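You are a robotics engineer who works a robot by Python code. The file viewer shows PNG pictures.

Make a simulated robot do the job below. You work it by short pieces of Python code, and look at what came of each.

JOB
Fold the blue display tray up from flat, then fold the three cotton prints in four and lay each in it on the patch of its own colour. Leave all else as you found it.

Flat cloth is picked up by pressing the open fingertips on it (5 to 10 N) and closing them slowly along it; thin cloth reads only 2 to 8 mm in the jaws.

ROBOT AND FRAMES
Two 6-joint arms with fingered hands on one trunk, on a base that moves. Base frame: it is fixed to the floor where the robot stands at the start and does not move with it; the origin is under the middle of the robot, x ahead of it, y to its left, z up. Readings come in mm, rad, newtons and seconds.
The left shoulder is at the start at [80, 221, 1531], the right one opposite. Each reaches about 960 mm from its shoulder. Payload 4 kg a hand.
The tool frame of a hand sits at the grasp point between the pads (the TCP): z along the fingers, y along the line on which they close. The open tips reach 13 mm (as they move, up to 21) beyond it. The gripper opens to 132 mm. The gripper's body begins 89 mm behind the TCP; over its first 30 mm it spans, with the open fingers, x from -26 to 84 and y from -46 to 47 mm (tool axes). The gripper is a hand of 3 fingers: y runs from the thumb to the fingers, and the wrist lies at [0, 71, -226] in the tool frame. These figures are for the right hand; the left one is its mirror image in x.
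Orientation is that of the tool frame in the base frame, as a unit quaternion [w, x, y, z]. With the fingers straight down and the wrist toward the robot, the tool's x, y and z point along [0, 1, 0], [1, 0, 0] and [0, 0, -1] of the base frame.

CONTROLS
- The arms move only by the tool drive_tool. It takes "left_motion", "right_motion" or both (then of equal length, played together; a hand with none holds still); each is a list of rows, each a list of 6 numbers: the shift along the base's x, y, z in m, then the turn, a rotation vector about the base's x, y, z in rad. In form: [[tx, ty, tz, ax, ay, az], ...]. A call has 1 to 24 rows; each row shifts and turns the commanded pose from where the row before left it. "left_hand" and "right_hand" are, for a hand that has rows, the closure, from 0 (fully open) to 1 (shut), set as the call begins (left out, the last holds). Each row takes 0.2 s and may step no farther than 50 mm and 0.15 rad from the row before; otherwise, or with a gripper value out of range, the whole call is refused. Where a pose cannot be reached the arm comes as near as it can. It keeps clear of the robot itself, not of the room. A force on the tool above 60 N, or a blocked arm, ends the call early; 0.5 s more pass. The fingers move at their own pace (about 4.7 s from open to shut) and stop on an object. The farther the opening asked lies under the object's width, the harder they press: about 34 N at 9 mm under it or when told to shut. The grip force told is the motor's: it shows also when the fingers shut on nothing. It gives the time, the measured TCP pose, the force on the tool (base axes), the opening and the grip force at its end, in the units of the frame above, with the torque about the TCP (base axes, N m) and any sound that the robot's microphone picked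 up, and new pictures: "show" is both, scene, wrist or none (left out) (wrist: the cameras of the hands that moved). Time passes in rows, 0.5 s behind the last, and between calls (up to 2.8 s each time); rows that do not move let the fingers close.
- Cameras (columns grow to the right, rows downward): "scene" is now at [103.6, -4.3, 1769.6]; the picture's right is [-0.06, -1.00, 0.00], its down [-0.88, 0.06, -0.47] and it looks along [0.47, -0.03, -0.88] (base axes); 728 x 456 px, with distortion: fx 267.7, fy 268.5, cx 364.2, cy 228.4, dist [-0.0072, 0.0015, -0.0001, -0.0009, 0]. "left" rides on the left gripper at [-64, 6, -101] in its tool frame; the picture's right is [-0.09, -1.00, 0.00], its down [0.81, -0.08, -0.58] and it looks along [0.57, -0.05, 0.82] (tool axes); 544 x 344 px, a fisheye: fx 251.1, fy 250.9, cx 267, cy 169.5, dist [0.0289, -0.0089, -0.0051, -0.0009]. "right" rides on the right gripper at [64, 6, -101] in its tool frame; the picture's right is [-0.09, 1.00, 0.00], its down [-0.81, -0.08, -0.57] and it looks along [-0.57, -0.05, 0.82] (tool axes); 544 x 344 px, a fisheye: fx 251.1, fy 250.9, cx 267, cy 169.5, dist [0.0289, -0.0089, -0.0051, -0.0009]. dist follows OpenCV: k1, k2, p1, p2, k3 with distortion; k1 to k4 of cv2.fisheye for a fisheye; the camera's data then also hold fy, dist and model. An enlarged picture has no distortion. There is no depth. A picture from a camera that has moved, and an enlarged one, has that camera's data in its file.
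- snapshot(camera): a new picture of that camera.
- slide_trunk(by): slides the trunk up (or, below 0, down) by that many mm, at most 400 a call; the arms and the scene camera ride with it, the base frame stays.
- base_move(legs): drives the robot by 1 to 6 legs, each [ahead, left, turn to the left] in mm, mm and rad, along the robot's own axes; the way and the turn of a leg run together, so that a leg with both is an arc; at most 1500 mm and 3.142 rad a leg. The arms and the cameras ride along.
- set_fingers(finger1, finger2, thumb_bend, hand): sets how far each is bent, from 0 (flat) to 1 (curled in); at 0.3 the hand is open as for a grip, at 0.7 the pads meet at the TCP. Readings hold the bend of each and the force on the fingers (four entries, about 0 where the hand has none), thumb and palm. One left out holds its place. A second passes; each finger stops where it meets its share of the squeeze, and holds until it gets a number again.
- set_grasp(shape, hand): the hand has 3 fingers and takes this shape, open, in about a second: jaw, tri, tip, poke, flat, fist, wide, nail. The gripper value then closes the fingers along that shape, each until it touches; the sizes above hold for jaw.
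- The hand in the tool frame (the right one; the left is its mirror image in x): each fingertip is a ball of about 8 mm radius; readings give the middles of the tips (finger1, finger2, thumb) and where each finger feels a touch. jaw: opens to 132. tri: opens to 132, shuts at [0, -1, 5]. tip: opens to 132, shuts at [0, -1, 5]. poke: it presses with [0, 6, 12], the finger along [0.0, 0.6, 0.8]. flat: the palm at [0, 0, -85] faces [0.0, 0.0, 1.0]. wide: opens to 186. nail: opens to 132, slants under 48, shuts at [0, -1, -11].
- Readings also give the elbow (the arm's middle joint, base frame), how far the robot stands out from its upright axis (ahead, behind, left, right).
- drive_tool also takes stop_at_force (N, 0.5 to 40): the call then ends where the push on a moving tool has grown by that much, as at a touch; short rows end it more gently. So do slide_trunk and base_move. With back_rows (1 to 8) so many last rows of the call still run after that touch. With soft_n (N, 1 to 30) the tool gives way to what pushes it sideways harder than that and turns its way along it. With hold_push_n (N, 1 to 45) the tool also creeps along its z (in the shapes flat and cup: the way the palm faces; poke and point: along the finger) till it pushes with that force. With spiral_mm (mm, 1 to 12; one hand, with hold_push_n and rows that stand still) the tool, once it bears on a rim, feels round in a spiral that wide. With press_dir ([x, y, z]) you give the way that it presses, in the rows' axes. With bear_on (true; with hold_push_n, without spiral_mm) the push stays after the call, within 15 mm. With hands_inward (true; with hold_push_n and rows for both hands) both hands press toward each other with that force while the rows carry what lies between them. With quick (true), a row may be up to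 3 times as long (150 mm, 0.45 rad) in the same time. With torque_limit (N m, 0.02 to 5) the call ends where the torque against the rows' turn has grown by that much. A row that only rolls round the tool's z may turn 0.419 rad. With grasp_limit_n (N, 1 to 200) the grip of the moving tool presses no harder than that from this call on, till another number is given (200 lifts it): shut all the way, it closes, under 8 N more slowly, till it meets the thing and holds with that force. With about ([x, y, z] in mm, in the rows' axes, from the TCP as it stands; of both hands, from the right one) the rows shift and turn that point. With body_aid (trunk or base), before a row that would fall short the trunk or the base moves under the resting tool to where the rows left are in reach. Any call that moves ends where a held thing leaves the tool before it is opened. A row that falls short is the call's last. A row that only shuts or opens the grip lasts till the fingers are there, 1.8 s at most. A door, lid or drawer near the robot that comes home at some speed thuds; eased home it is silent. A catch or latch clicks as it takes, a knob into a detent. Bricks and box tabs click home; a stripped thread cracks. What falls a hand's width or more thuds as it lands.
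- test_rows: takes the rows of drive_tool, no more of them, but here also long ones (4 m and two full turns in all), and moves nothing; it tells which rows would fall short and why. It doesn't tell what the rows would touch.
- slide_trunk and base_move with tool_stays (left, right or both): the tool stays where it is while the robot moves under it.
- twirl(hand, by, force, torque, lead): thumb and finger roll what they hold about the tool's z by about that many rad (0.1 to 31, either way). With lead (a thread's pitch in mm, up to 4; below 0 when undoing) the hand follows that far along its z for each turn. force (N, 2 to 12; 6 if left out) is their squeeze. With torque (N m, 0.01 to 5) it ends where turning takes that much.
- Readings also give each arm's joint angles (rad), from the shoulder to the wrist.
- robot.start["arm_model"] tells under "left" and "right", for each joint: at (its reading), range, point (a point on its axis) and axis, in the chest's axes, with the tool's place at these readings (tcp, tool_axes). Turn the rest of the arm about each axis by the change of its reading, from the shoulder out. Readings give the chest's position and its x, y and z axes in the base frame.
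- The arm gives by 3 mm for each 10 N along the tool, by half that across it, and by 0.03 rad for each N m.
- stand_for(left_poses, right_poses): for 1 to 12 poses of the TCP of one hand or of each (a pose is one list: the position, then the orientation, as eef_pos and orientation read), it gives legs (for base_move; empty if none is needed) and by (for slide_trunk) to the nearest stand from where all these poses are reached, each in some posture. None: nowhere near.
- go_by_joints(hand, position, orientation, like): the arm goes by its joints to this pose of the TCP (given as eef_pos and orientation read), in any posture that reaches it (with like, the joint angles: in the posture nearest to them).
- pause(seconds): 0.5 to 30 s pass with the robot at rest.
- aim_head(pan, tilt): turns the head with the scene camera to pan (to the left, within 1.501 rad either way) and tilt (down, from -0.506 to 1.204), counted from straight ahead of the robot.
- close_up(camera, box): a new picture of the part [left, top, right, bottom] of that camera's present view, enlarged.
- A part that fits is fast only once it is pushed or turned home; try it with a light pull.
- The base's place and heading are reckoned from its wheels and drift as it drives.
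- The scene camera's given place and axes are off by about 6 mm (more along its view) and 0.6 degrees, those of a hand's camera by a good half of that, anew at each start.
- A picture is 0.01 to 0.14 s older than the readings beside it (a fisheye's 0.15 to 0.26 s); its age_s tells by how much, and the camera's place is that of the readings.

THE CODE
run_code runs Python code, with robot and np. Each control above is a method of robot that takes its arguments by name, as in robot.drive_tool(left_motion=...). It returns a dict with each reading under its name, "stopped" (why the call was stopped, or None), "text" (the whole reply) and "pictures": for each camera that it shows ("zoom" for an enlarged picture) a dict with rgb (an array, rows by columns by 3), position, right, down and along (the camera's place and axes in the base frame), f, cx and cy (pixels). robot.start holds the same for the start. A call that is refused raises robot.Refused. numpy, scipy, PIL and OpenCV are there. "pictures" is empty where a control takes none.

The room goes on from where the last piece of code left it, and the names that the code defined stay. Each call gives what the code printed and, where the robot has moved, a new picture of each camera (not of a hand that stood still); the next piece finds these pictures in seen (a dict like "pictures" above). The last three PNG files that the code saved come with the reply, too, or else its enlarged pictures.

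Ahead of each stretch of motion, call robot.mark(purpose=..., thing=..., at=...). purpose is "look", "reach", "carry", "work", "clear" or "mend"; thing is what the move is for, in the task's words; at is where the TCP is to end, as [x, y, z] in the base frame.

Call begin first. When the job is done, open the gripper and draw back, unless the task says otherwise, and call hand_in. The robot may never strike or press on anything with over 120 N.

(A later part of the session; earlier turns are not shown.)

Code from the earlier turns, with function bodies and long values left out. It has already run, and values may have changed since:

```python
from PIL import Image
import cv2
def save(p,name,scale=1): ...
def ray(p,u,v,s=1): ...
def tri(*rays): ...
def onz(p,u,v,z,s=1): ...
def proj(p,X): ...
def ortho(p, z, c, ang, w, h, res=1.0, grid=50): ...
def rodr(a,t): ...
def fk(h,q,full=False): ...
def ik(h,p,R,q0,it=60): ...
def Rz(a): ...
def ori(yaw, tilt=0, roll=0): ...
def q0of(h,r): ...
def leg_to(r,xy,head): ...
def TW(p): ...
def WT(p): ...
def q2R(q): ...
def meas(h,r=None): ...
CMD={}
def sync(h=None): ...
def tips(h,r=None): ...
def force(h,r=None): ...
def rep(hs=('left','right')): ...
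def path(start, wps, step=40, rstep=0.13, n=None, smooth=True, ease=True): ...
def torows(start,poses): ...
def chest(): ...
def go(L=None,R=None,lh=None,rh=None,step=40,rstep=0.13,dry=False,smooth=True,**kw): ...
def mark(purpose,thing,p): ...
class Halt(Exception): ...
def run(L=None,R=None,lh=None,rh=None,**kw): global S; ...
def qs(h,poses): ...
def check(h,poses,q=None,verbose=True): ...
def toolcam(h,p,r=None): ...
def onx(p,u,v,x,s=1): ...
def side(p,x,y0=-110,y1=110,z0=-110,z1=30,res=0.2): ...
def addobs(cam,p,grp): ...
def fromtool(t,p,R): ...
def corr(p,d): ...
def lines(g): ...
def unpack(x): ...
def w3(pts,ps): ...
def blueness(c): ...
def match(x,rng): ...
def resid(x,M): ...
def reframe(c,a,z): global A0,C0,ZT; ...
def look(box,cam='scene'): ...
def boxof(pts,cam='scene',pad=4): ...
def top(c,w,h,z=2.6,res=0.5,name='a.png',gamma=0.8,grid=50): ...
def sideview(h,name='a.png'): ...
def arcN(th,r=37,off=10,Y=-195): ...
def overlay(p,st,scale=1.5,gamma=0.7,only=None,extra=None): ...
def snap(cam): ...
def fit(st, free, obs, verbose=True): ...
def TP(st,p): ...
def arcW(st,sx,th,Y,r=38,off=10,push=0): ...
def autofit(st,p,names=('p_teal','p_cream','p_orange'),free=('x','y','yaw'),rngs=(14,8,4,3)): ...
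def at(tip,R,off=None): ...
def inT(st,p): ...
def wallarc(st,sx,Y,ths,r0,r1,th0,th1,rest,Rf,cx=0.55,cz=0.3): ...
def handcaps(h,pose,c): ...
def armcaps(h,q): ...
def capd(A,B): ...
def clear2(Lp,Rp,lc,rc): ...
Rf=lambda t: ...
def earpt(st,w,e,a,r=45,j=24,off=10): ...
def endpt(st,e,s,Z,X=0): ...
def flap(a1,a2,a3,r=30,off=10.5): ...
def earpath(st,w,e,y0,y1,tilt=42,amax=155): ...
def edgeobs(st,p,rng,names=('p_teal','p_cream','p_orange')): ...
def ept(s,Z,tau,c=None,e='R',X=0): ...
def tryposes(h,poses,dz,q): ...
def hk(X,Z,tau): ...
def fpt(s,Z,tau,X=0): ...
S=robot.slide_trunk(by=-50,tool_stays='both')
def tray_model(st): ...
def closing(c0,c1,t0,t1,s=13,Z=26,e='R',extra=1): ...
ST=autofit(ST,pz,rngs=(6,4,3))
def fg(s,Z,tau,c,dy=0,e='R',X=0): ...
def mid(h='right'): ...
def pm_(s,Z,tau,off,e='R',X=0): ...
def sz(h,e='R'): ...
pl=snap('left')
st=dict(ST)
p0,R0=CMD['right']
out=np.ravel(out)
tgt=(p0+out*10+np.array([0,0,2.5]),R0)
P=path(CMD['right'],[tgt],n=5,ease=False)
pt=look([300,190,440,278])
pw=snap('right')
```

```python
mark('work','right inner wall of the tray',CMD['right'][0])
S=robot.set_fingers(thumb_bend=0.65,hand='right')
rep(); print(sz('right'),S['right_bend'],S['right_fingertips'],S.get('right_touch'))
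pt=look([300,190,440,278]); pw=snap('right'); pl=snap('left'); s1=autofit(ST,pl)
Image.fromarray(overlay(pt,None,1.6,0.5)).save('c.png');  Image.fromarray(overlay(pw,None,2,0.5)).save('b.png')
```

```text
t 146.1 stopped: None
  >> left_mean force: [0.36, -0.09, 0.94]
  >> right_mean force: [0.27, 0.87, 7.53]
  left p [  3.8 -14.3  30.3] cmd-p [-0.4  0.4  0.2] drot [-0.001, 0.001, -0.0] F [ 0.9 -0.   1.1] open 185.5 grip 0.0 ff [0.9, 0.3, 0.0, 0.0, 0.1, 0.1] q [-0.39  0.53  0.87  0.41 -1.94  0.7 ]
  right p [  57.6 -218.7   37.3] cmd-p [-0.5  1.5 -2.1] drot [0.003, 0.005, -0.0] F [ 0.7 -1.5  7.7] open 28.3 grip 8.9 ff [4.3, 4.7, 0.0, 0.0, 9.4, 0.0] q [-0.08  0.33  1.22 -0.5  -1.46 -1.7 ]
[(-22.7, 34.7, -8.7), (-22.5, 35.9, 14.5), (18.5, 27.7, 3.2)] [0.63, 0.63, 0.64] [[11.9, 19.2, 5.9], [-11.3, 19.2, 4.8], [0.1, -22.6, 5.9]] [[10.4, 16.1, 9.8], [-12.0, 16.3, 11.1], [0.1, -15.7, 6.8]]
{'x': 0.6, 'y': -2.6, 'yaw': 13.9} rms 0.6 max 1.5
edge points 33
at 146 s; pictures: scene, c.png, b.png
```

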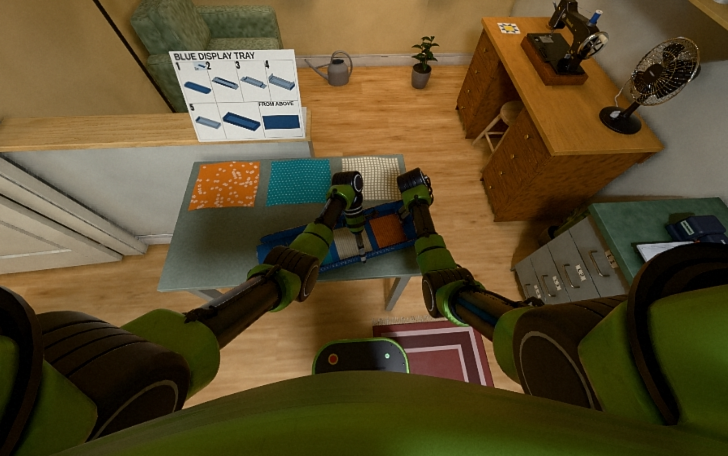

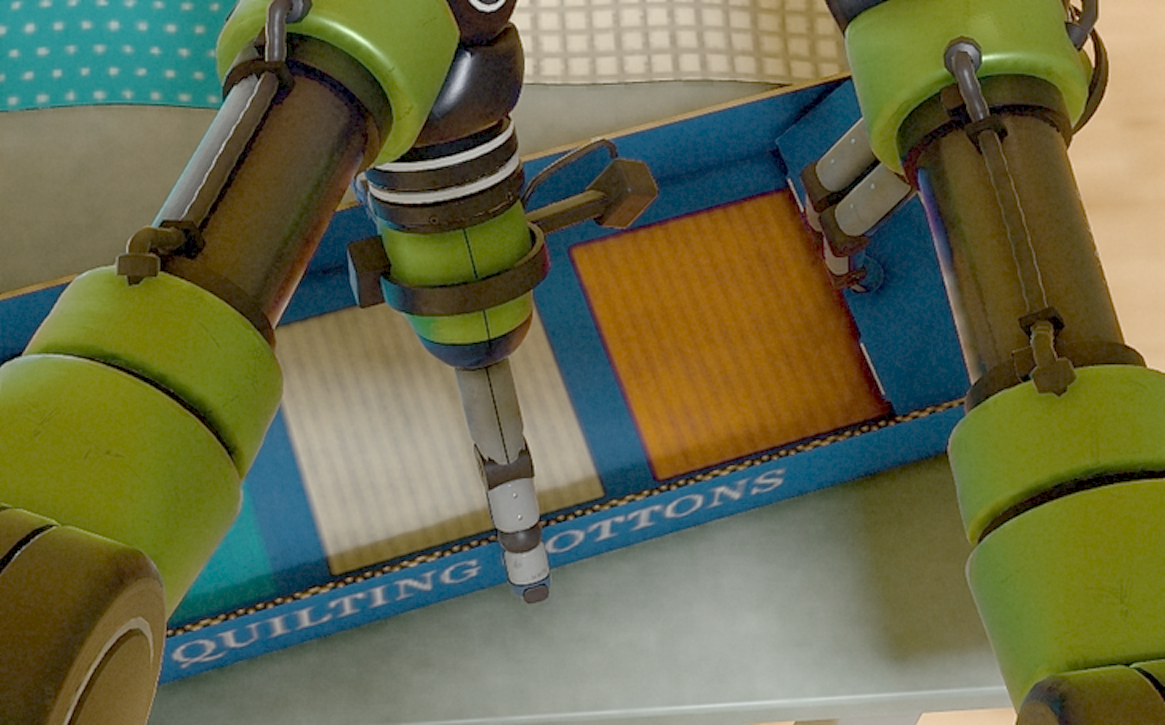

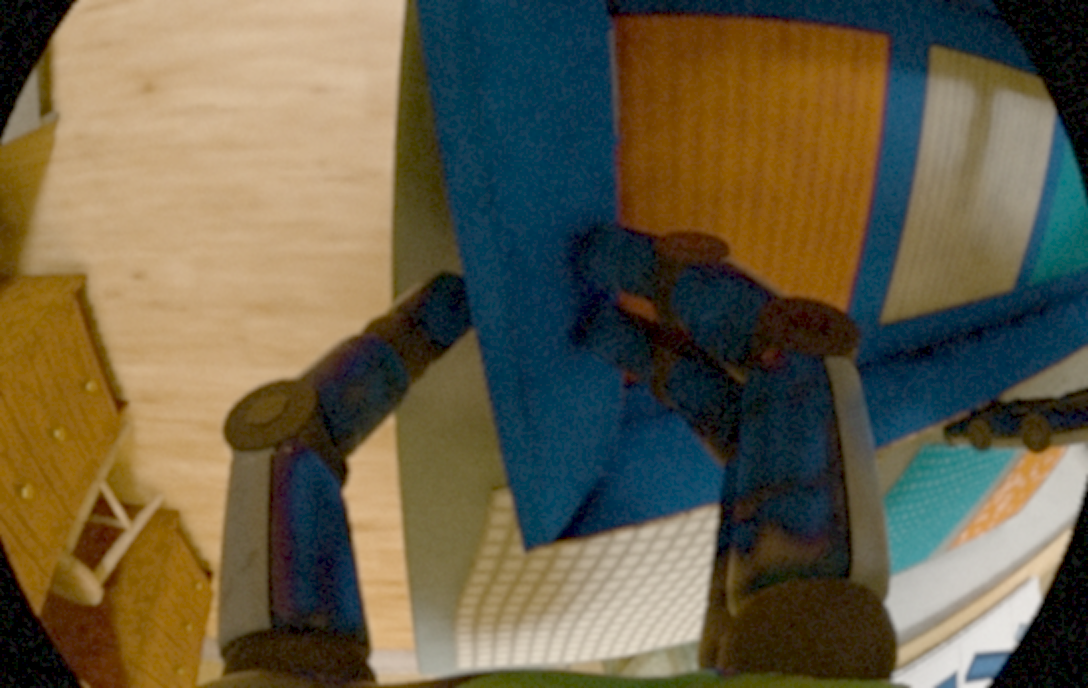

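```python
ST.update(x=0.6,y=-2.6,yaw=13.9)
st=dict(ST); st.update(R1=90,R2=50,R3=85,N=91,F=91)
pa=look([245,250,305,295],'right'); Image.fromarray(overlay(pa,None,1.6,0.45)).save('a.png')
pl=snap('left'); Image.fromarray(overlay(pl,st,2.4,0.5)).save('b.png')
pc=look([398,196,416,210]); Image.fromarray(overlay(pc,None,1.3,0.5)).save('c.png')
```

```text
at 146 s; pictures: a.png, b.png, c.png
```

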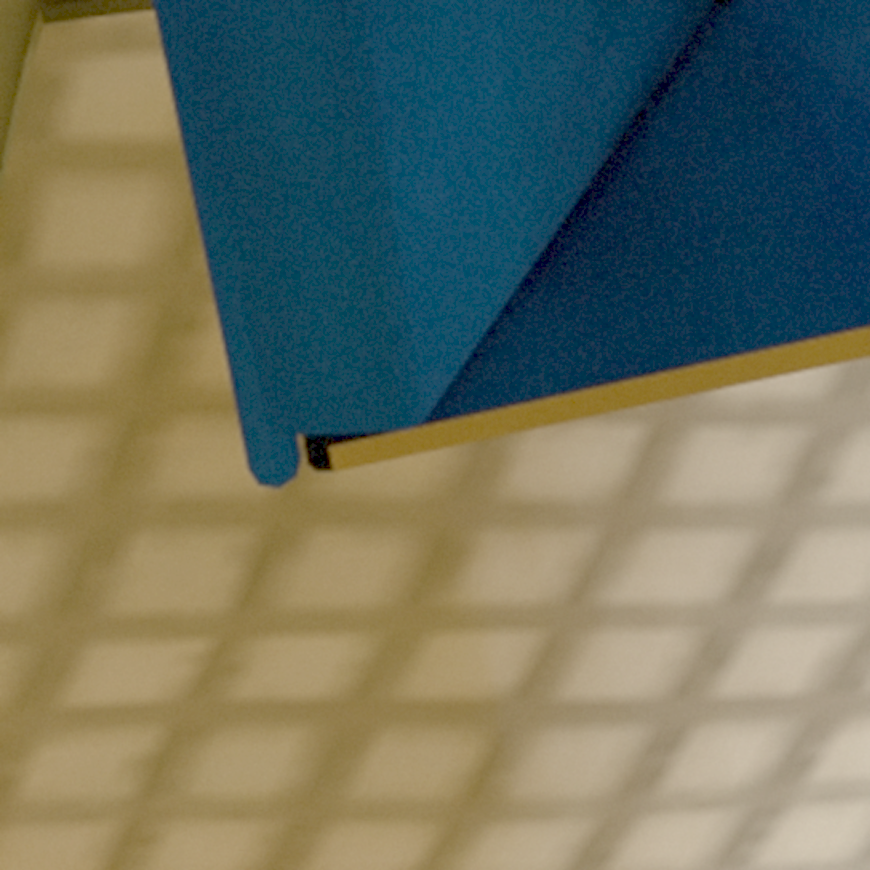

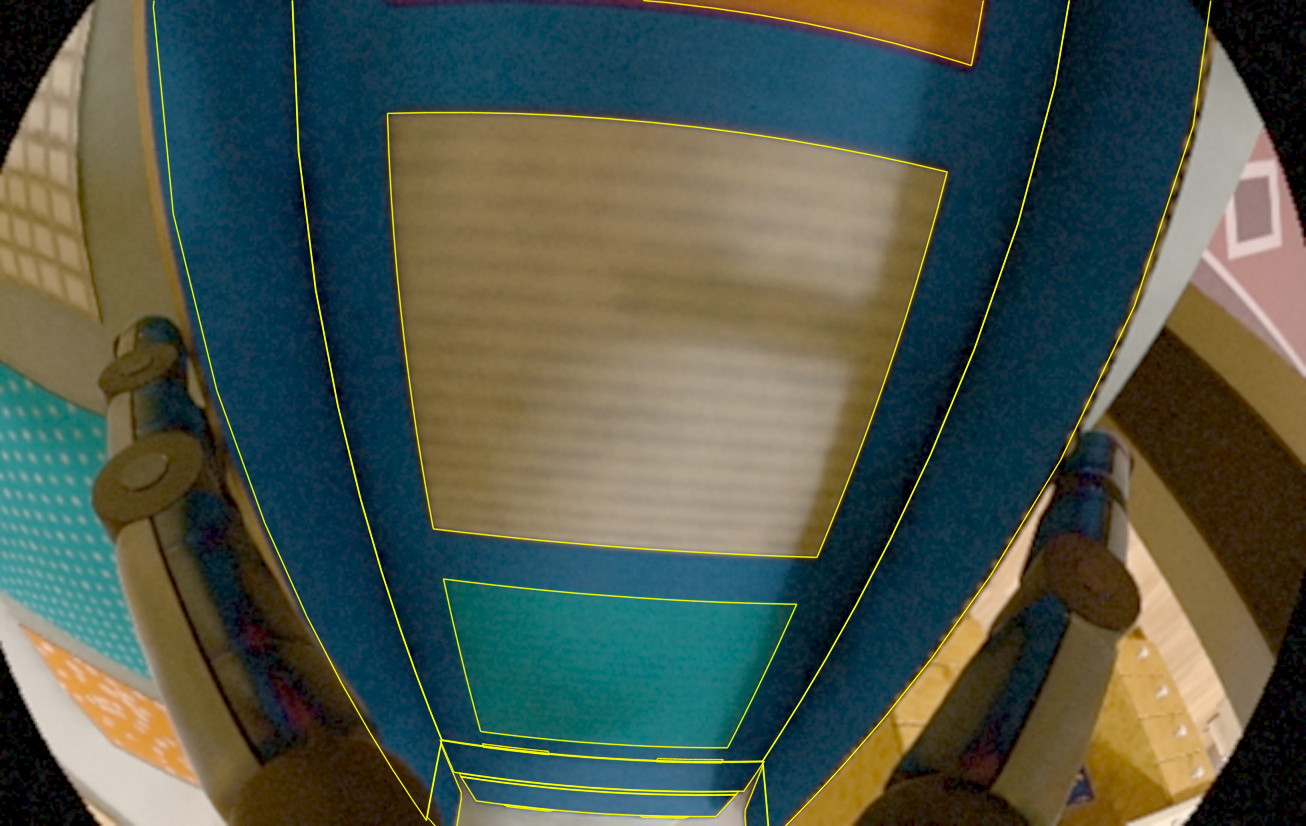

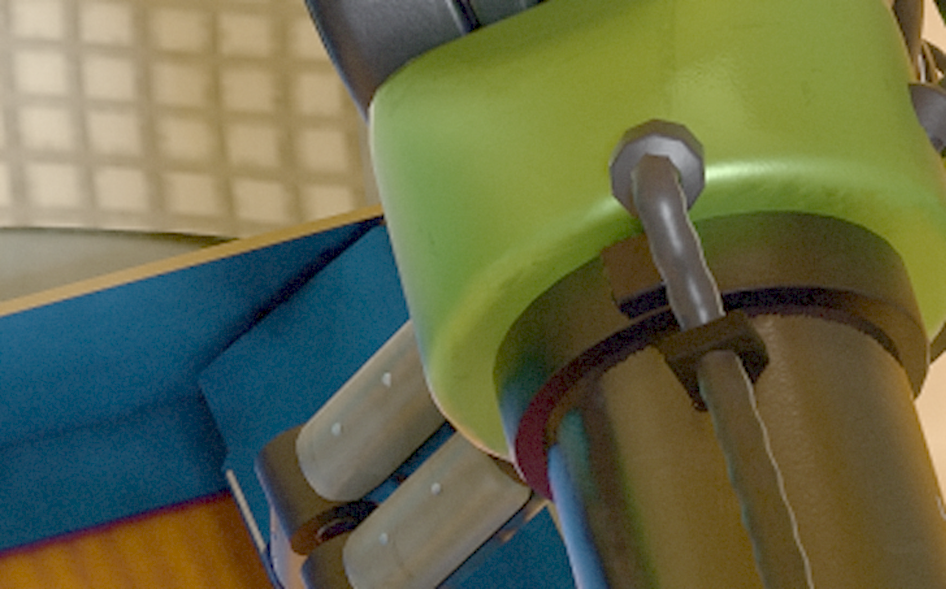

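```python
mark('mend','right inner wall of the tray',CMD['right'][0])
S=robot.set_fingers(finger1=0.58,finger2=0.58,thumb_bend=0.60,hand='right')
pt=look([300,190,440,278]); pw=snap('right'); pl=snap('left'); s1=autofit(ST,pl); ST.update(x=s1['x'],y=s1['y'],yaw=s1['yaw'])
rep(); print(sz('right'),S['right_bend'],S['right_fingertips'],S.get('right_touch'))
st=dict(ST); st.update(R1=90,R2=70,R3=58,N=91,F=91)
Image.fromarray(overlay(pl,st,2.4,0.5)).save('a.png');Image.fromarray(overlay(pt,None,1.6,0.5)).save('c.png');  Image.fromarray(overlay(pw,None,2,0.5)).save('b.png')
```

```text
{'x': 0.1, 'y': -2.3, 'yaw': 13.7} rms 0.6 max 1.3
edge points 32
t 147.5 stopped: None
  >> left_mean force: [-0.1, -0.34, 1.66]
  >> right_mean force: [0.31, -0.25, 2.08]
  left p [  4.5 -14.   30.9] cmd-p [-1.1  0.1 -0.4] drot [-0.0, -0.003, 0.0] F [-0.5  0.9  3.2] open 184.8 grip 0.1 ff [0.3, 1.8, 0.0, 0.0, 2.2, 0.0] q [-0.39  0.53  0.87  0.41 -1.95  0.7 ]
  right p [  56.4 -218.5   33. ] cmd-p [0.6 1.4 2.2] drot [0.001, 0.001, 0.001] F [ 0.4 -2.1 -1.7] open 44.9 grip 1.5 ff [0.0, 0.0, 0.0, 0.0, 2.8, 0.0] q [-0.08  0.33  1.21 -0.5  -1.45 -1.7 ]
[(-39.7, 32.5, -7.6), (-42.1, 32.8, 15.8), (17.7, 21.1, 3.7)] [0.58, 0.57, 0.59] [[11.3, 27.0, 5.2], [-12.1, 29.6, 5.4], [-0.4, -31.4, 6.6]] [None, None, [-0.6, -22.6, 5.7]]
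at 148 s; pictures: scene, right, a.png, c.png, b.png
```

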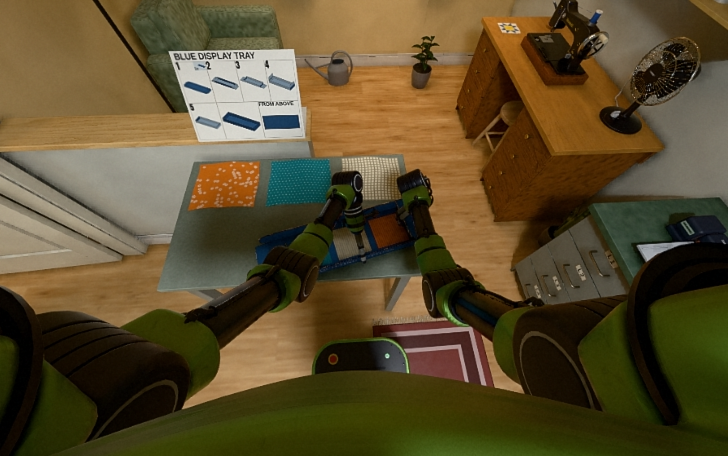

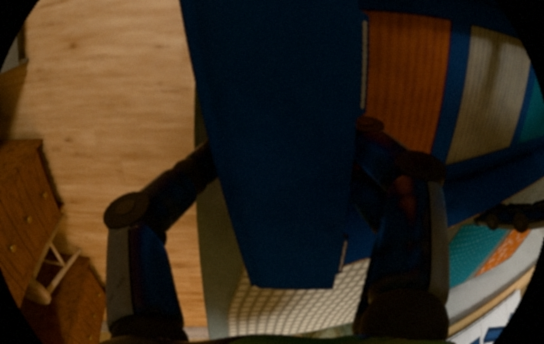

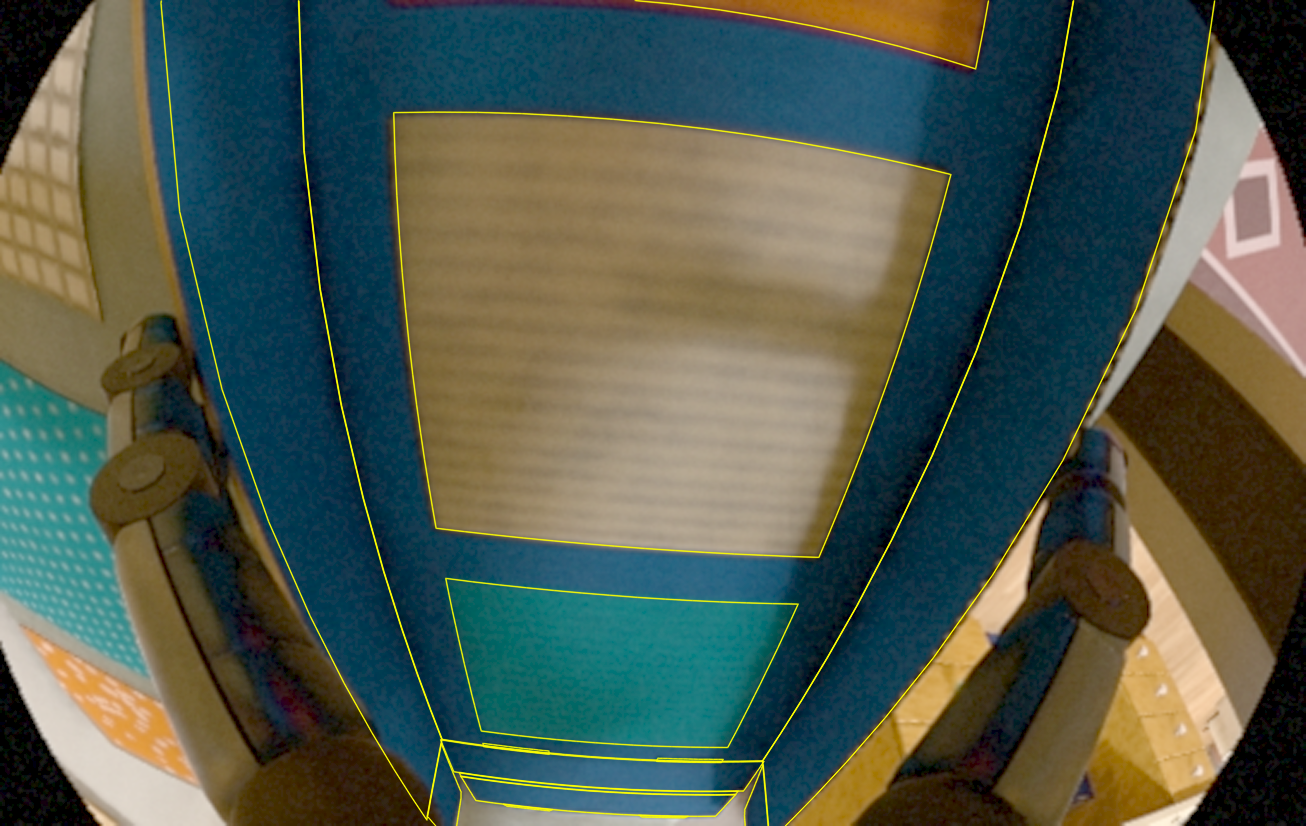

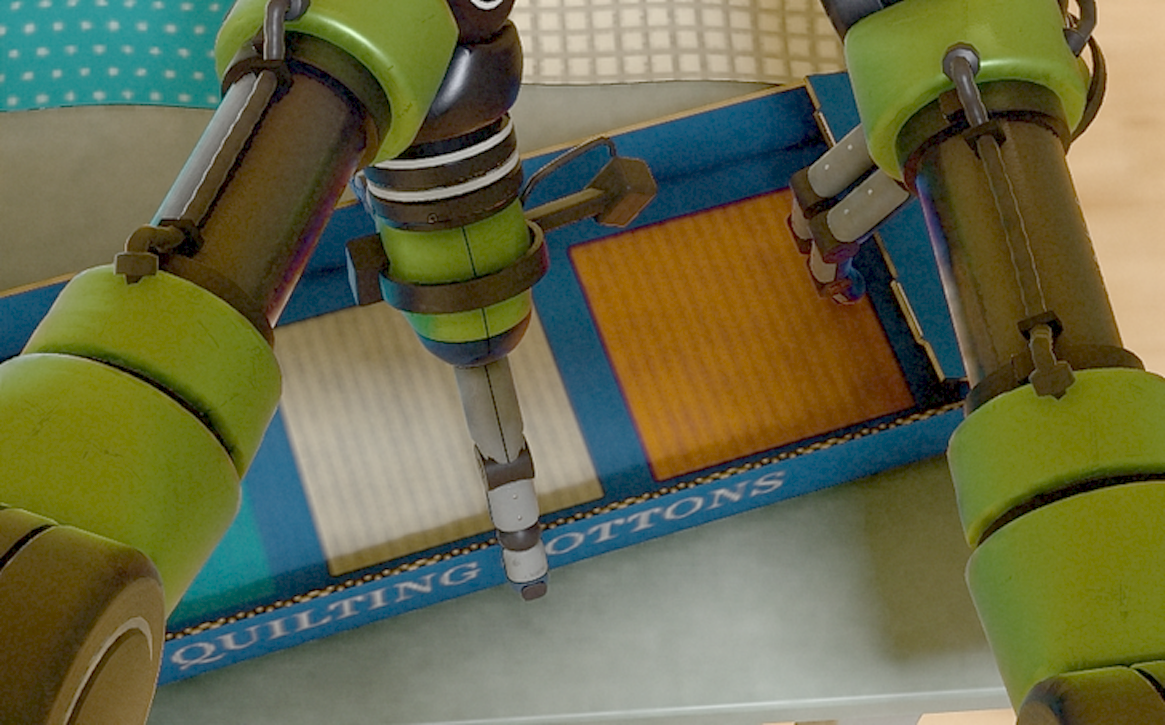

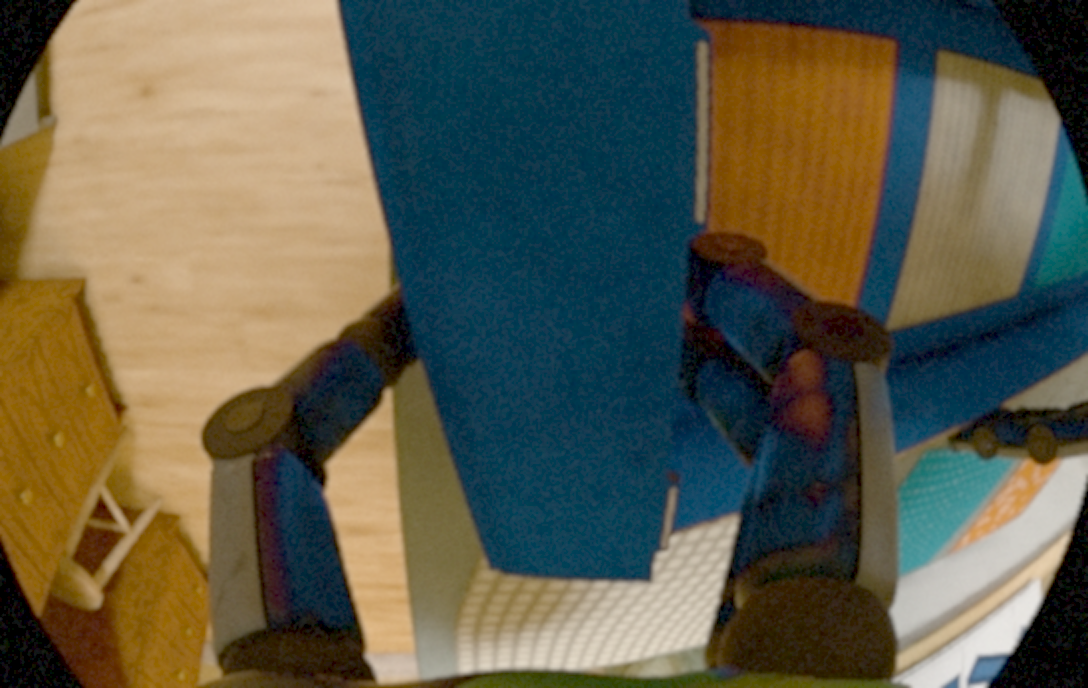

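```python
pa=look([385,192,440,250]); Image.fromarray(overlay(pa,None,1.6,0.42)).save('a.png')
pb=look([405,215,430,245]); Image.fromarray(overlay(pb,None,1.5,0.4)).save('b.png')
pc=look([210,200,400,320],'right'); Image.fromarray(overlay(pc,None,1.7,0.45)).save('c.png')
```

```text
at 149 s; pictures: a.png, b.png, c.png
```

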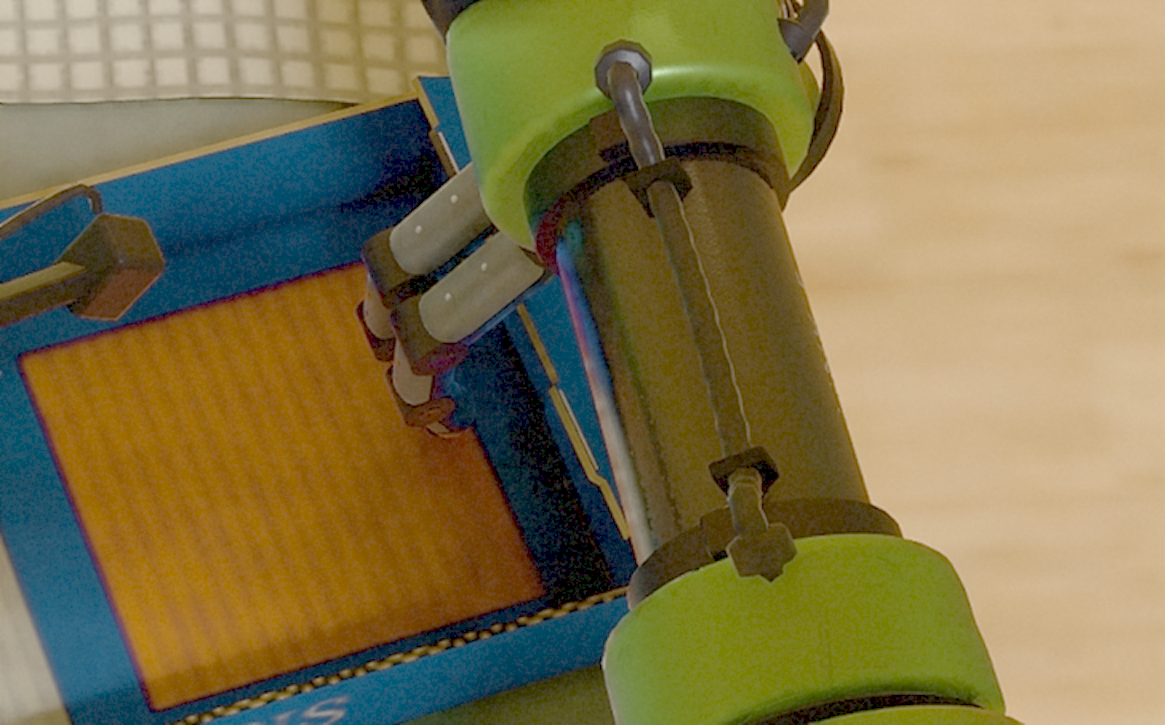

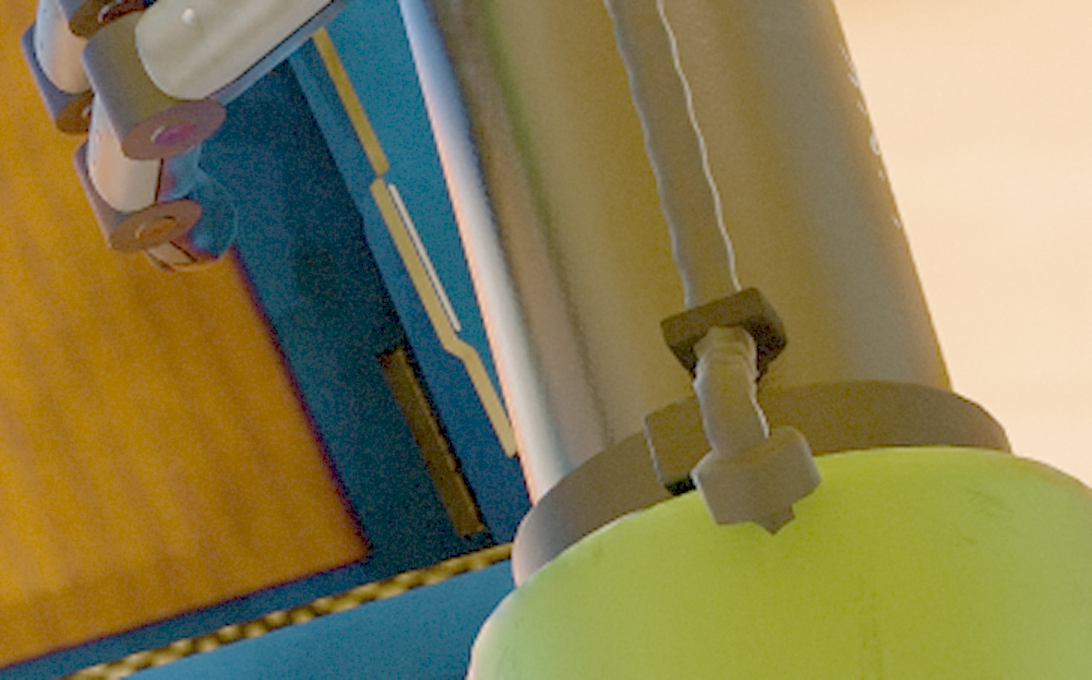

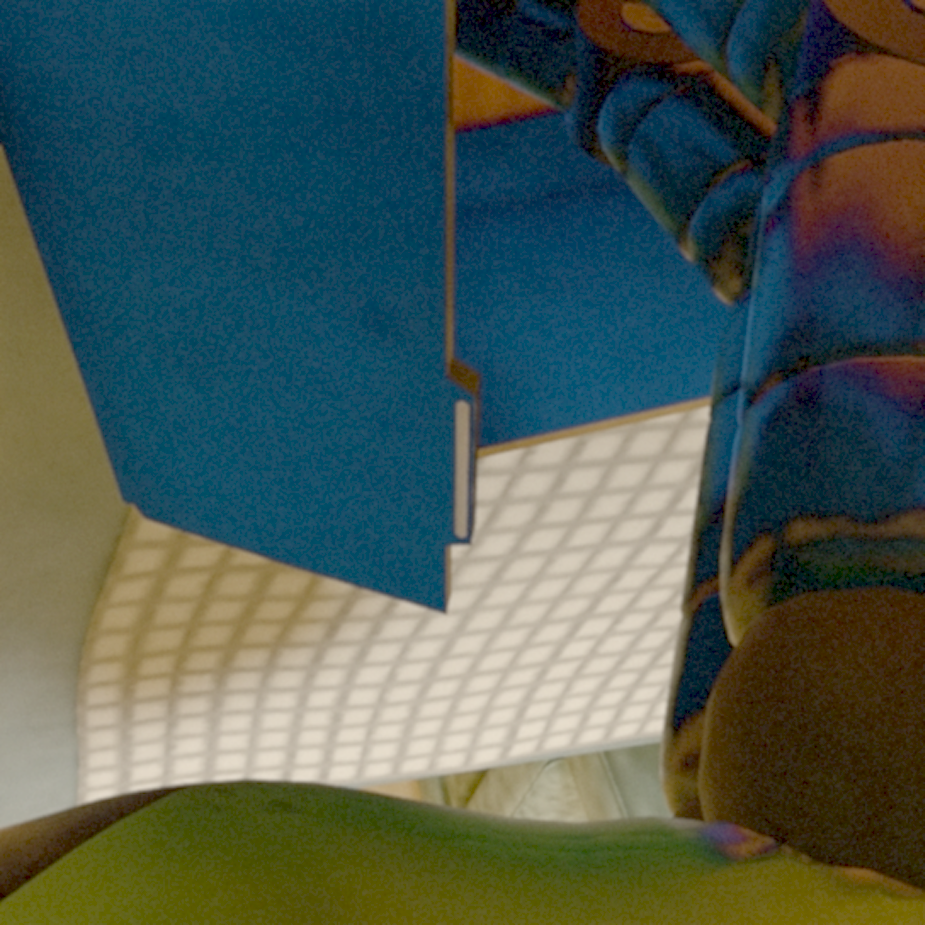

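```python
obs=[(pa,1.6,'R3',1,(416,79)),(pb,1.5,'Rtab-1',1,(378,185)),(pb,1.5,'Rtab-1',2,(448,340)),(pb,1.5,'R3',2,(512,455)),
(pc,1.7,'R3',0,(137,508)),(pc,1.7,'R3',1,(446,606)),(pc,1.7,'Rtab1',2,(472,540)),(pc,1.7,'Rtab1',1,(478,385))]
st=dict(ST); st.update(R1=72,R2=35,R3=45,N=89,F=88,NR=89,FR=89)
st=fit(st,['R1','R2','R3'],obs); print(st)
pw=snap('right')
Image.fromarray(overlay(pw,st,2,0.5)).save('a.png'); Image.fromarray(overlay(pb,st,1.5,0.4)).save('b.png')
m=tray_model(st)
for n in ('R1','R2','R3'): print(n,[np.round(inT(st,v)[0],1).tolist() for v in m[n][:2]])
print(sz('right'))
```

```text
{'R1': 64.7, 'R2': 61.9, 'R3': 22.4} rms 0.59 max 1.3
{'x': 0.1, 'y': -2.3, 'N': 89, 'z': 0, 'yaw': 13.7, 'roll': 0, 'pitch': 0, 'NR': 89, 'NL': -6, 'F': 88, 'FR': 89, 'R1': 64.7, 'R2': 61.9, 'R3': 22.4}
R1 [[88.0, -236.5, 1.3], [88.0, -257.4, 45.6]]
R2 [[84.5, -257.4, 45.6], [84.5, -253.6, 50.8]]
R3 [[84.5, -253.6, 50.8], [81.0, -213.7, 74.8]]
[(-39.7, 32.5, -7.6), (-42.1, 32.8, 15.8), (17.7, 21.1, 3.7)]
at 149 s; pictures: a.png, b.png
```

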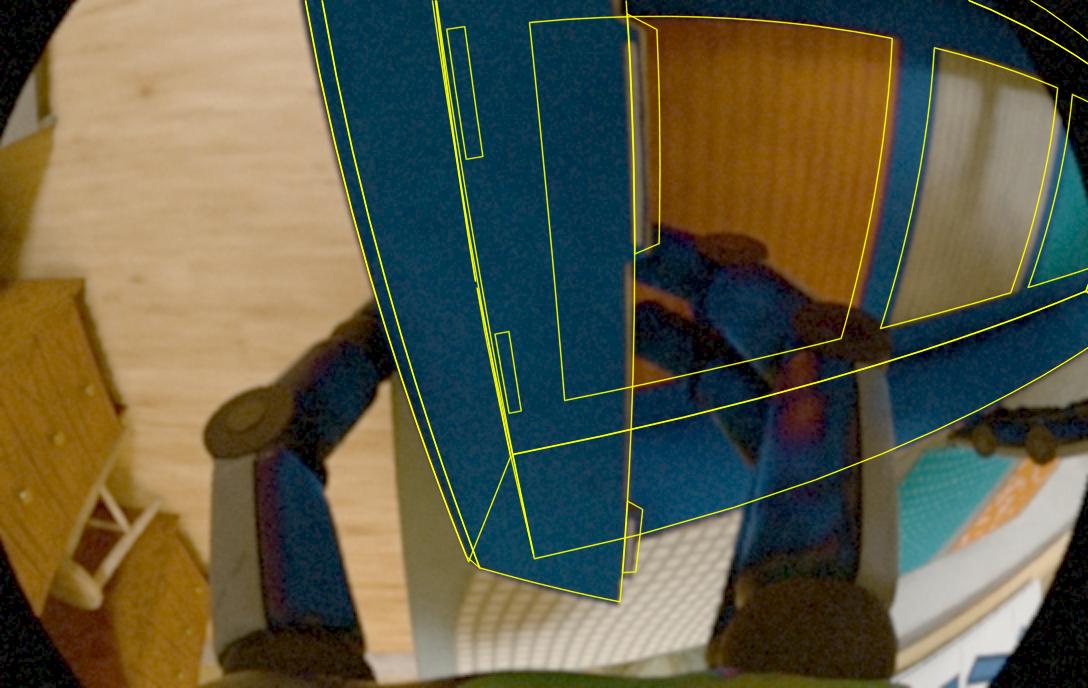

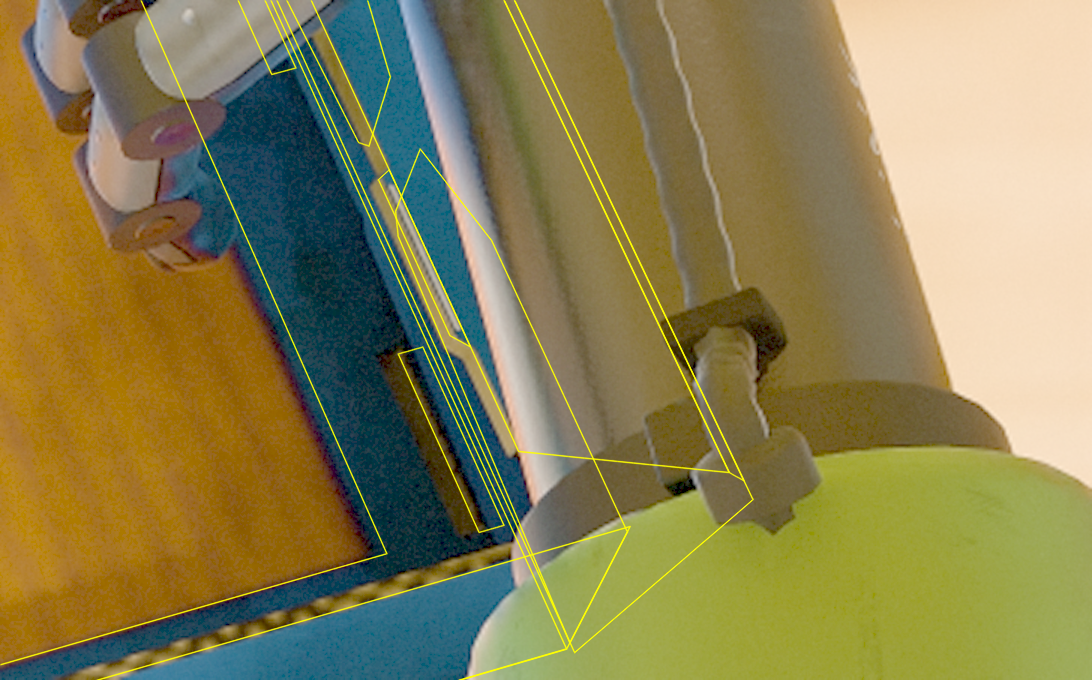

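```python
pl=snap('left'); s1=autofit(ST,pl); pt=look([300,190,440,278]); s3=autofit(ST,pt)
ST.update(x=s1['x'],y=s1['y'],yaw=s1['yaw'])
def walledges(p,st,names=('N','F'),ys=np.linspace(-110,110,12)):
    # find the top edge (bright board core) of the long walls
    rgb=p['rgb'].astype(np.float32); H,W=rgb.shape[:2]; out={}
    for n in names:
        res=[]
        for y in ys:
            A=np.arange(78,99,0.25); sx=-1 if n=='N' else 1
            pts=np.array([np.ravel(TP(st,(sx*(87+47.5*np.cos(np.radians(a))),y,1.3+47.5*np.sin(np.radians(a))))) for a in A])
            uv=proj(p,np.array([TW(q) for q in pts])).astype(np.float32)
            if uv.min()<2 or uv[:,0].max()>W-3 or uv[:,1].max()>H-3: continue
            col=cv2.remap(rgb,uv[:,0][None],uv[:,1][None],cv2.INTER_LINEAR)[0]
            b=(col[:,2]-col[:,0])/(col.sum(1)+5); ref=b[-6:].mean()
            k=np.where(b<ref*0.45)[0]
            if ref>0.25 and len(k): res.append((round(y),A[k.max()]-1.6))
        out[n]=res
    return out
print(walledges(pl,ST))
st=dict(ST); st.update(R1=62,R2=60,R3=25,N=89,F=88,NR=89,FR=89); st=fit(st,['R1','R2','R3'],obs)
m=tray_model(st)
for n in ('R1','R2','R3'): print(n,[np.round(inT(st,v)[0],1).tolist() for v in m[n][:2]])
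print(sz('right')); S=robot.pause(seconds=0.5); rep(); print(sz('right'),S.get('left_touch'))
Image.fromarray(overlay(pl,st,2.4,0.5)).save('a.png')
```

```text
{'x': -0.9, 'y': 1.2, 'yaw': 14.5} rms 0.55 max 1.3
edge points 34
{'x': -1.3, 'y': 1.1, 'yaw': 14.0} rms 0.34 max 0.7
edge points 30
{'N': [(-110, np.float64(84.9)), (-90, np.float64(83.65)), (-70, np.float64(85.65)), (-50, np.float64(84.9)), (-30, np.float64(84.9)), (-10, np.float64(83.65)), (10, np.float64(85.4)), (30, np.float64(86.9)), (50, np.float64(86.15)), (70, np.float64(87.4)), (90, np.float64(87.65)), (110, np.float64(87.65))], 'F': [(-90, np.float64(87.65)), (-70, np.float64(87.65)), (-50, np.float64(87.65)), (-30, np.float64(85.4)), (-10, np.float64(85.9)), (10, np.float64(87.65)), (30, np.float64(87.9)), (50, np.float64(87.9)), (70, np.float64(87.4)), (90, np.float64(90.9)), (110, np.float64(90.9))]}
{'R1': 59.3, 'R2': 60.0, 'R3': 30.0} rms 1.18 max 3.1
R1 [[88.0, -236.5, 1.3], [88.0, -261.5, 43.4]]
R2 [[84.5, -261.5, 43.4], [84.5, -258.3, 49.1]]
R3 [[84.5, -258.3, 49.1], [81.0, -218.4, 72.8]]
[(-36.1, 32.5, -10.2), (-38.2, 32.8, 13.2), (21.4, 21.1, 0.2)]
t 149.3 stopped: None
  >> left_mean force: [-1.43, 0.29, 3.02]
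  >> right_mean force: [0.7, -1.07, -1.98]
  left p [  4.  -14.2  30.8] cmd-p [-0.6  0.2 -0.3] drot [0.001, -0.004, 0.0] F [-1.2  0.8  2.8] open 184.8 grip 0.1 ff [0.1, 2.4, 0.0, 0.0, 4.1, 0.0] q [-0.39  0.53  0.87  0.41 -1.95  0.7 ]
  right p [  56.9 -218.3   33.3] cmd-p [0.1 1.2 1.9] drot [-0.001, 0.001, 0.001] F [ 0.8 -1.7 -0.6] open 41.0 grip 1.3 ff [0.0, 0.0, 0.0, 0.1, 2.2, 0.0] q [-0.08  0.33  1.21 -0.5  -1.45 -1.7 ]
[(-37.6, 33.4, -10.2), (-38.6, 34.0, 13.5), (15.5, 22.7, 0.3)] [None, [11.0, 92.1, -16.0], [-0.5, -89.6, -18.7]]
at 149 s; pictures: scene, a.png
```

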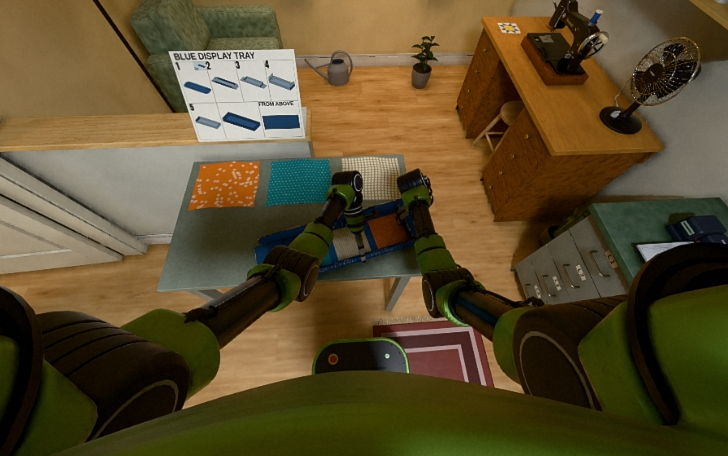

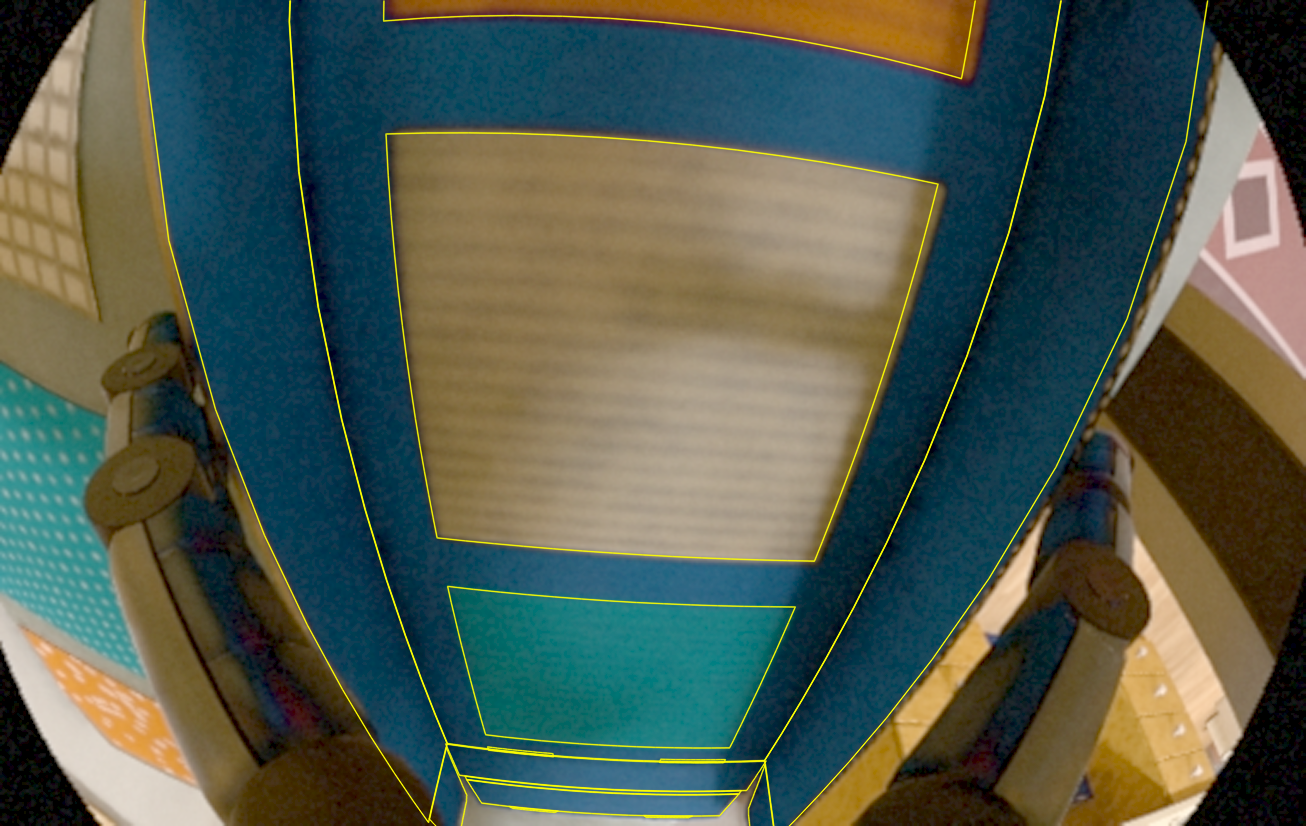

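```python
ST.update(x=-1.3,y=1.3,yaw=14.0); sync('right')
w1=[ept(24,30,35,0.52),ept(24,34,58,0.52)]
P1=path(CMD['right'],w1,step=25,rstep=0.12)
P2=path(P1[-1],[ept(22.5,34,53,0.76)],n=5,ease=False)
print(len(P1),check('right',P1+P2),clear2([CMD['left']],P1+P2,0.0,0.5))
mark('mend','right inner wall of the tray',P2[-1][0])
run(R=P1,rh=0.52,grasp_limit_n=200); rep(['right']); print(sz('right'))
pa=look([385,192,440,250]); Image.fromarray(overlay(pa,None,1.3,0.45)).save('a.png')
pw=snap('right'); Image.fromarray(overlay(pw,None,2,0.5)).save('b.png')
```

```text
right n 13 err [0.04 0.  ] margin [1.6  1.5  0.61 2.43 0.51 0.84] min|q5| 1.42 end [ 0.25  0.6   0.69  0.22 -1.42 -2.13]
8 True (80.3, 'wrist/wrist')
t 151.9 stopped: None
  right p [  55.9 -233.2   70.9] cmd-p [ 1.3  0.  -0.4] drot [0.004, 0.004, 0.0] F [-1.4 -0.  -2.7] open 61.9 grip 0.1 ff [0.1, 0.1, 0.0, 0.0, 1.5, 0.2] q [ 0.27  0.6   0.71  0.29 -1.48 -2.16]
[(-19.2, 101.4, -13.4), (-19.1, 101.1, 10.3), (22.4, 34.3, -0.7)]
at 152 s; pictures: scene, right, a.png, b.png
```

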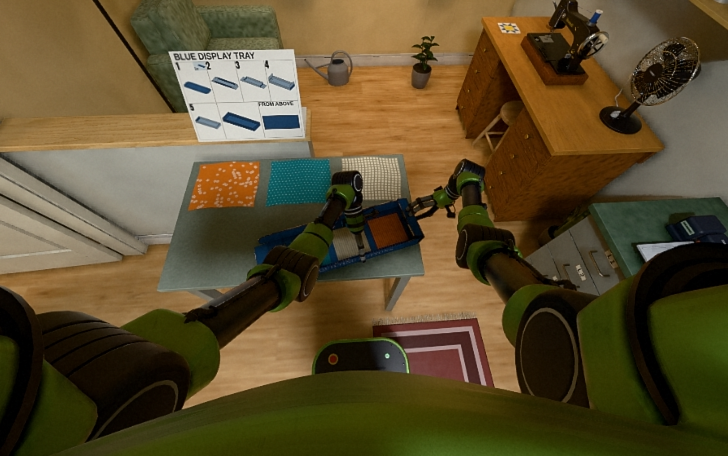

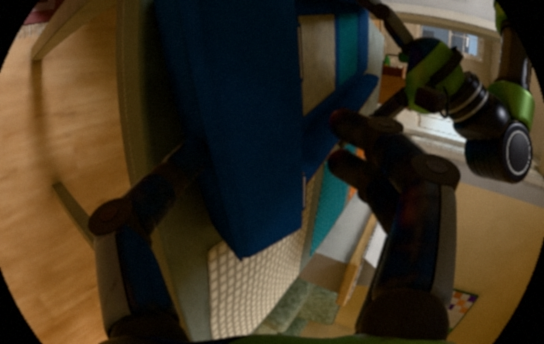

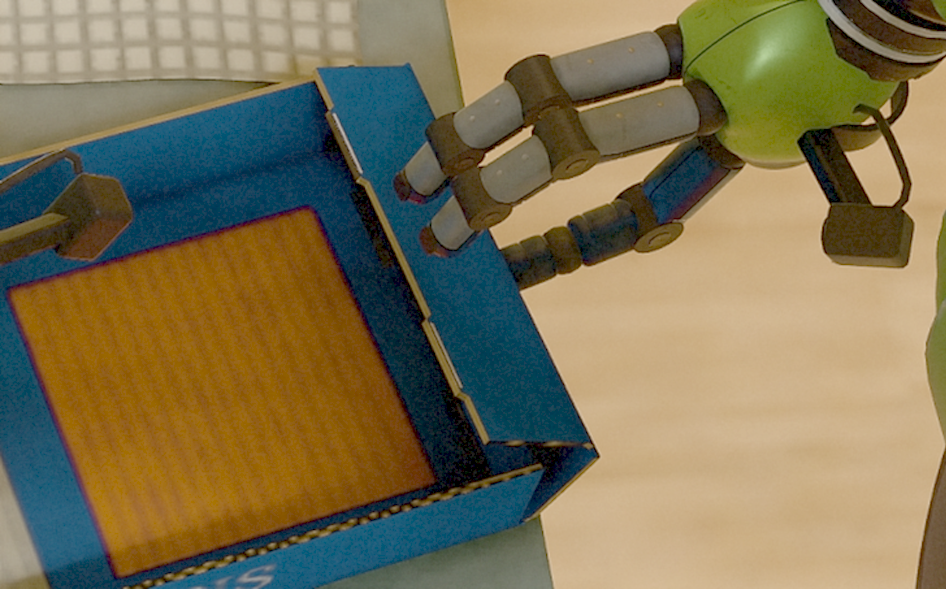

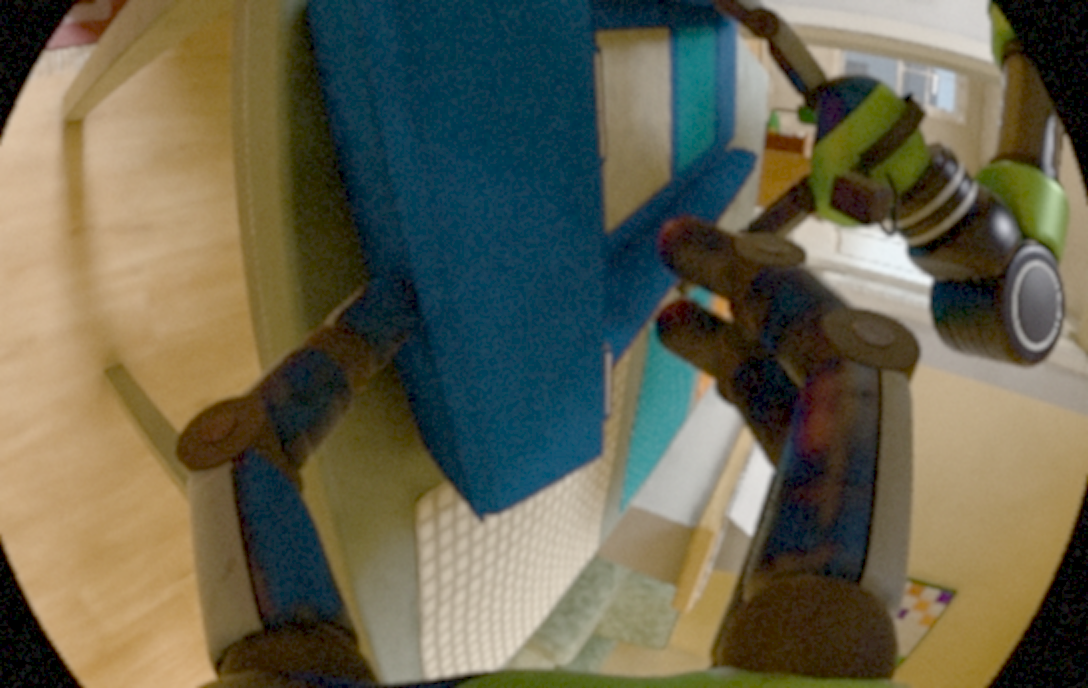

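```python
pt=look([300,190,440,278]); s3=autofit(ST,pt); ST.update(x=s3['x'],y=s3['y'],yaw=s3['yaw'])
obs=[(pa,1.3,'R3',1,(319,70)),(pa,1.3,'R3',2,(487,441)),(pa,1.3,'R1',2,(597,457)),(pa,1.3,'R3',3,(586,445)),(pa,1.3,'R1',3,(524,520)),(pw,2,'R3',1,(602,455)),(pw,2,'R1',1,(482,518))]
st=dict(ST); st.update(R1=62,R2=60,R3=25,N=87,F=87,NR=89,FR=89); st=fit(st,['R1','R2','R3'],obs)
m=tray_model(st)
for n in ('R1','R2','R3'): print(n,[np.round(inT(st,v)[0],1).tolist() for v in m[n][:2]])
print(sz('right'))
Image.fromarray(overlay(pa,st,1.3,0.45)).save('a.png')
pb=look([392,195,432,252]); Image.fromarray(overlay(pb,None,1.8,0.35)).save('b.png')
```

```text
{'x': -1.2, 'y': 3.5, 'yaw': 14.1} rms 0.41 max 0.9
edge points 33
{'R1': 65.2, 'R2': 61.6, 'R3': 25.6} rms 0.72 max 2.5
R1 [[88.0, -236.5, 1.3], [88.0, -257.1, 45.8]]
R2 [[84.5, -257.1, 45.8], [84.5, -253.2, 51.0]]
R3 [[84.5, -253.2, 51.0], [81.0, -212.0, 72.5]]
[(-17.1, 101.4, -14.4), (-17.0, 101.1, 9.3), (24.5, 34.3, -1.8)]
at 152 s; pictures: a.png, b.png
```

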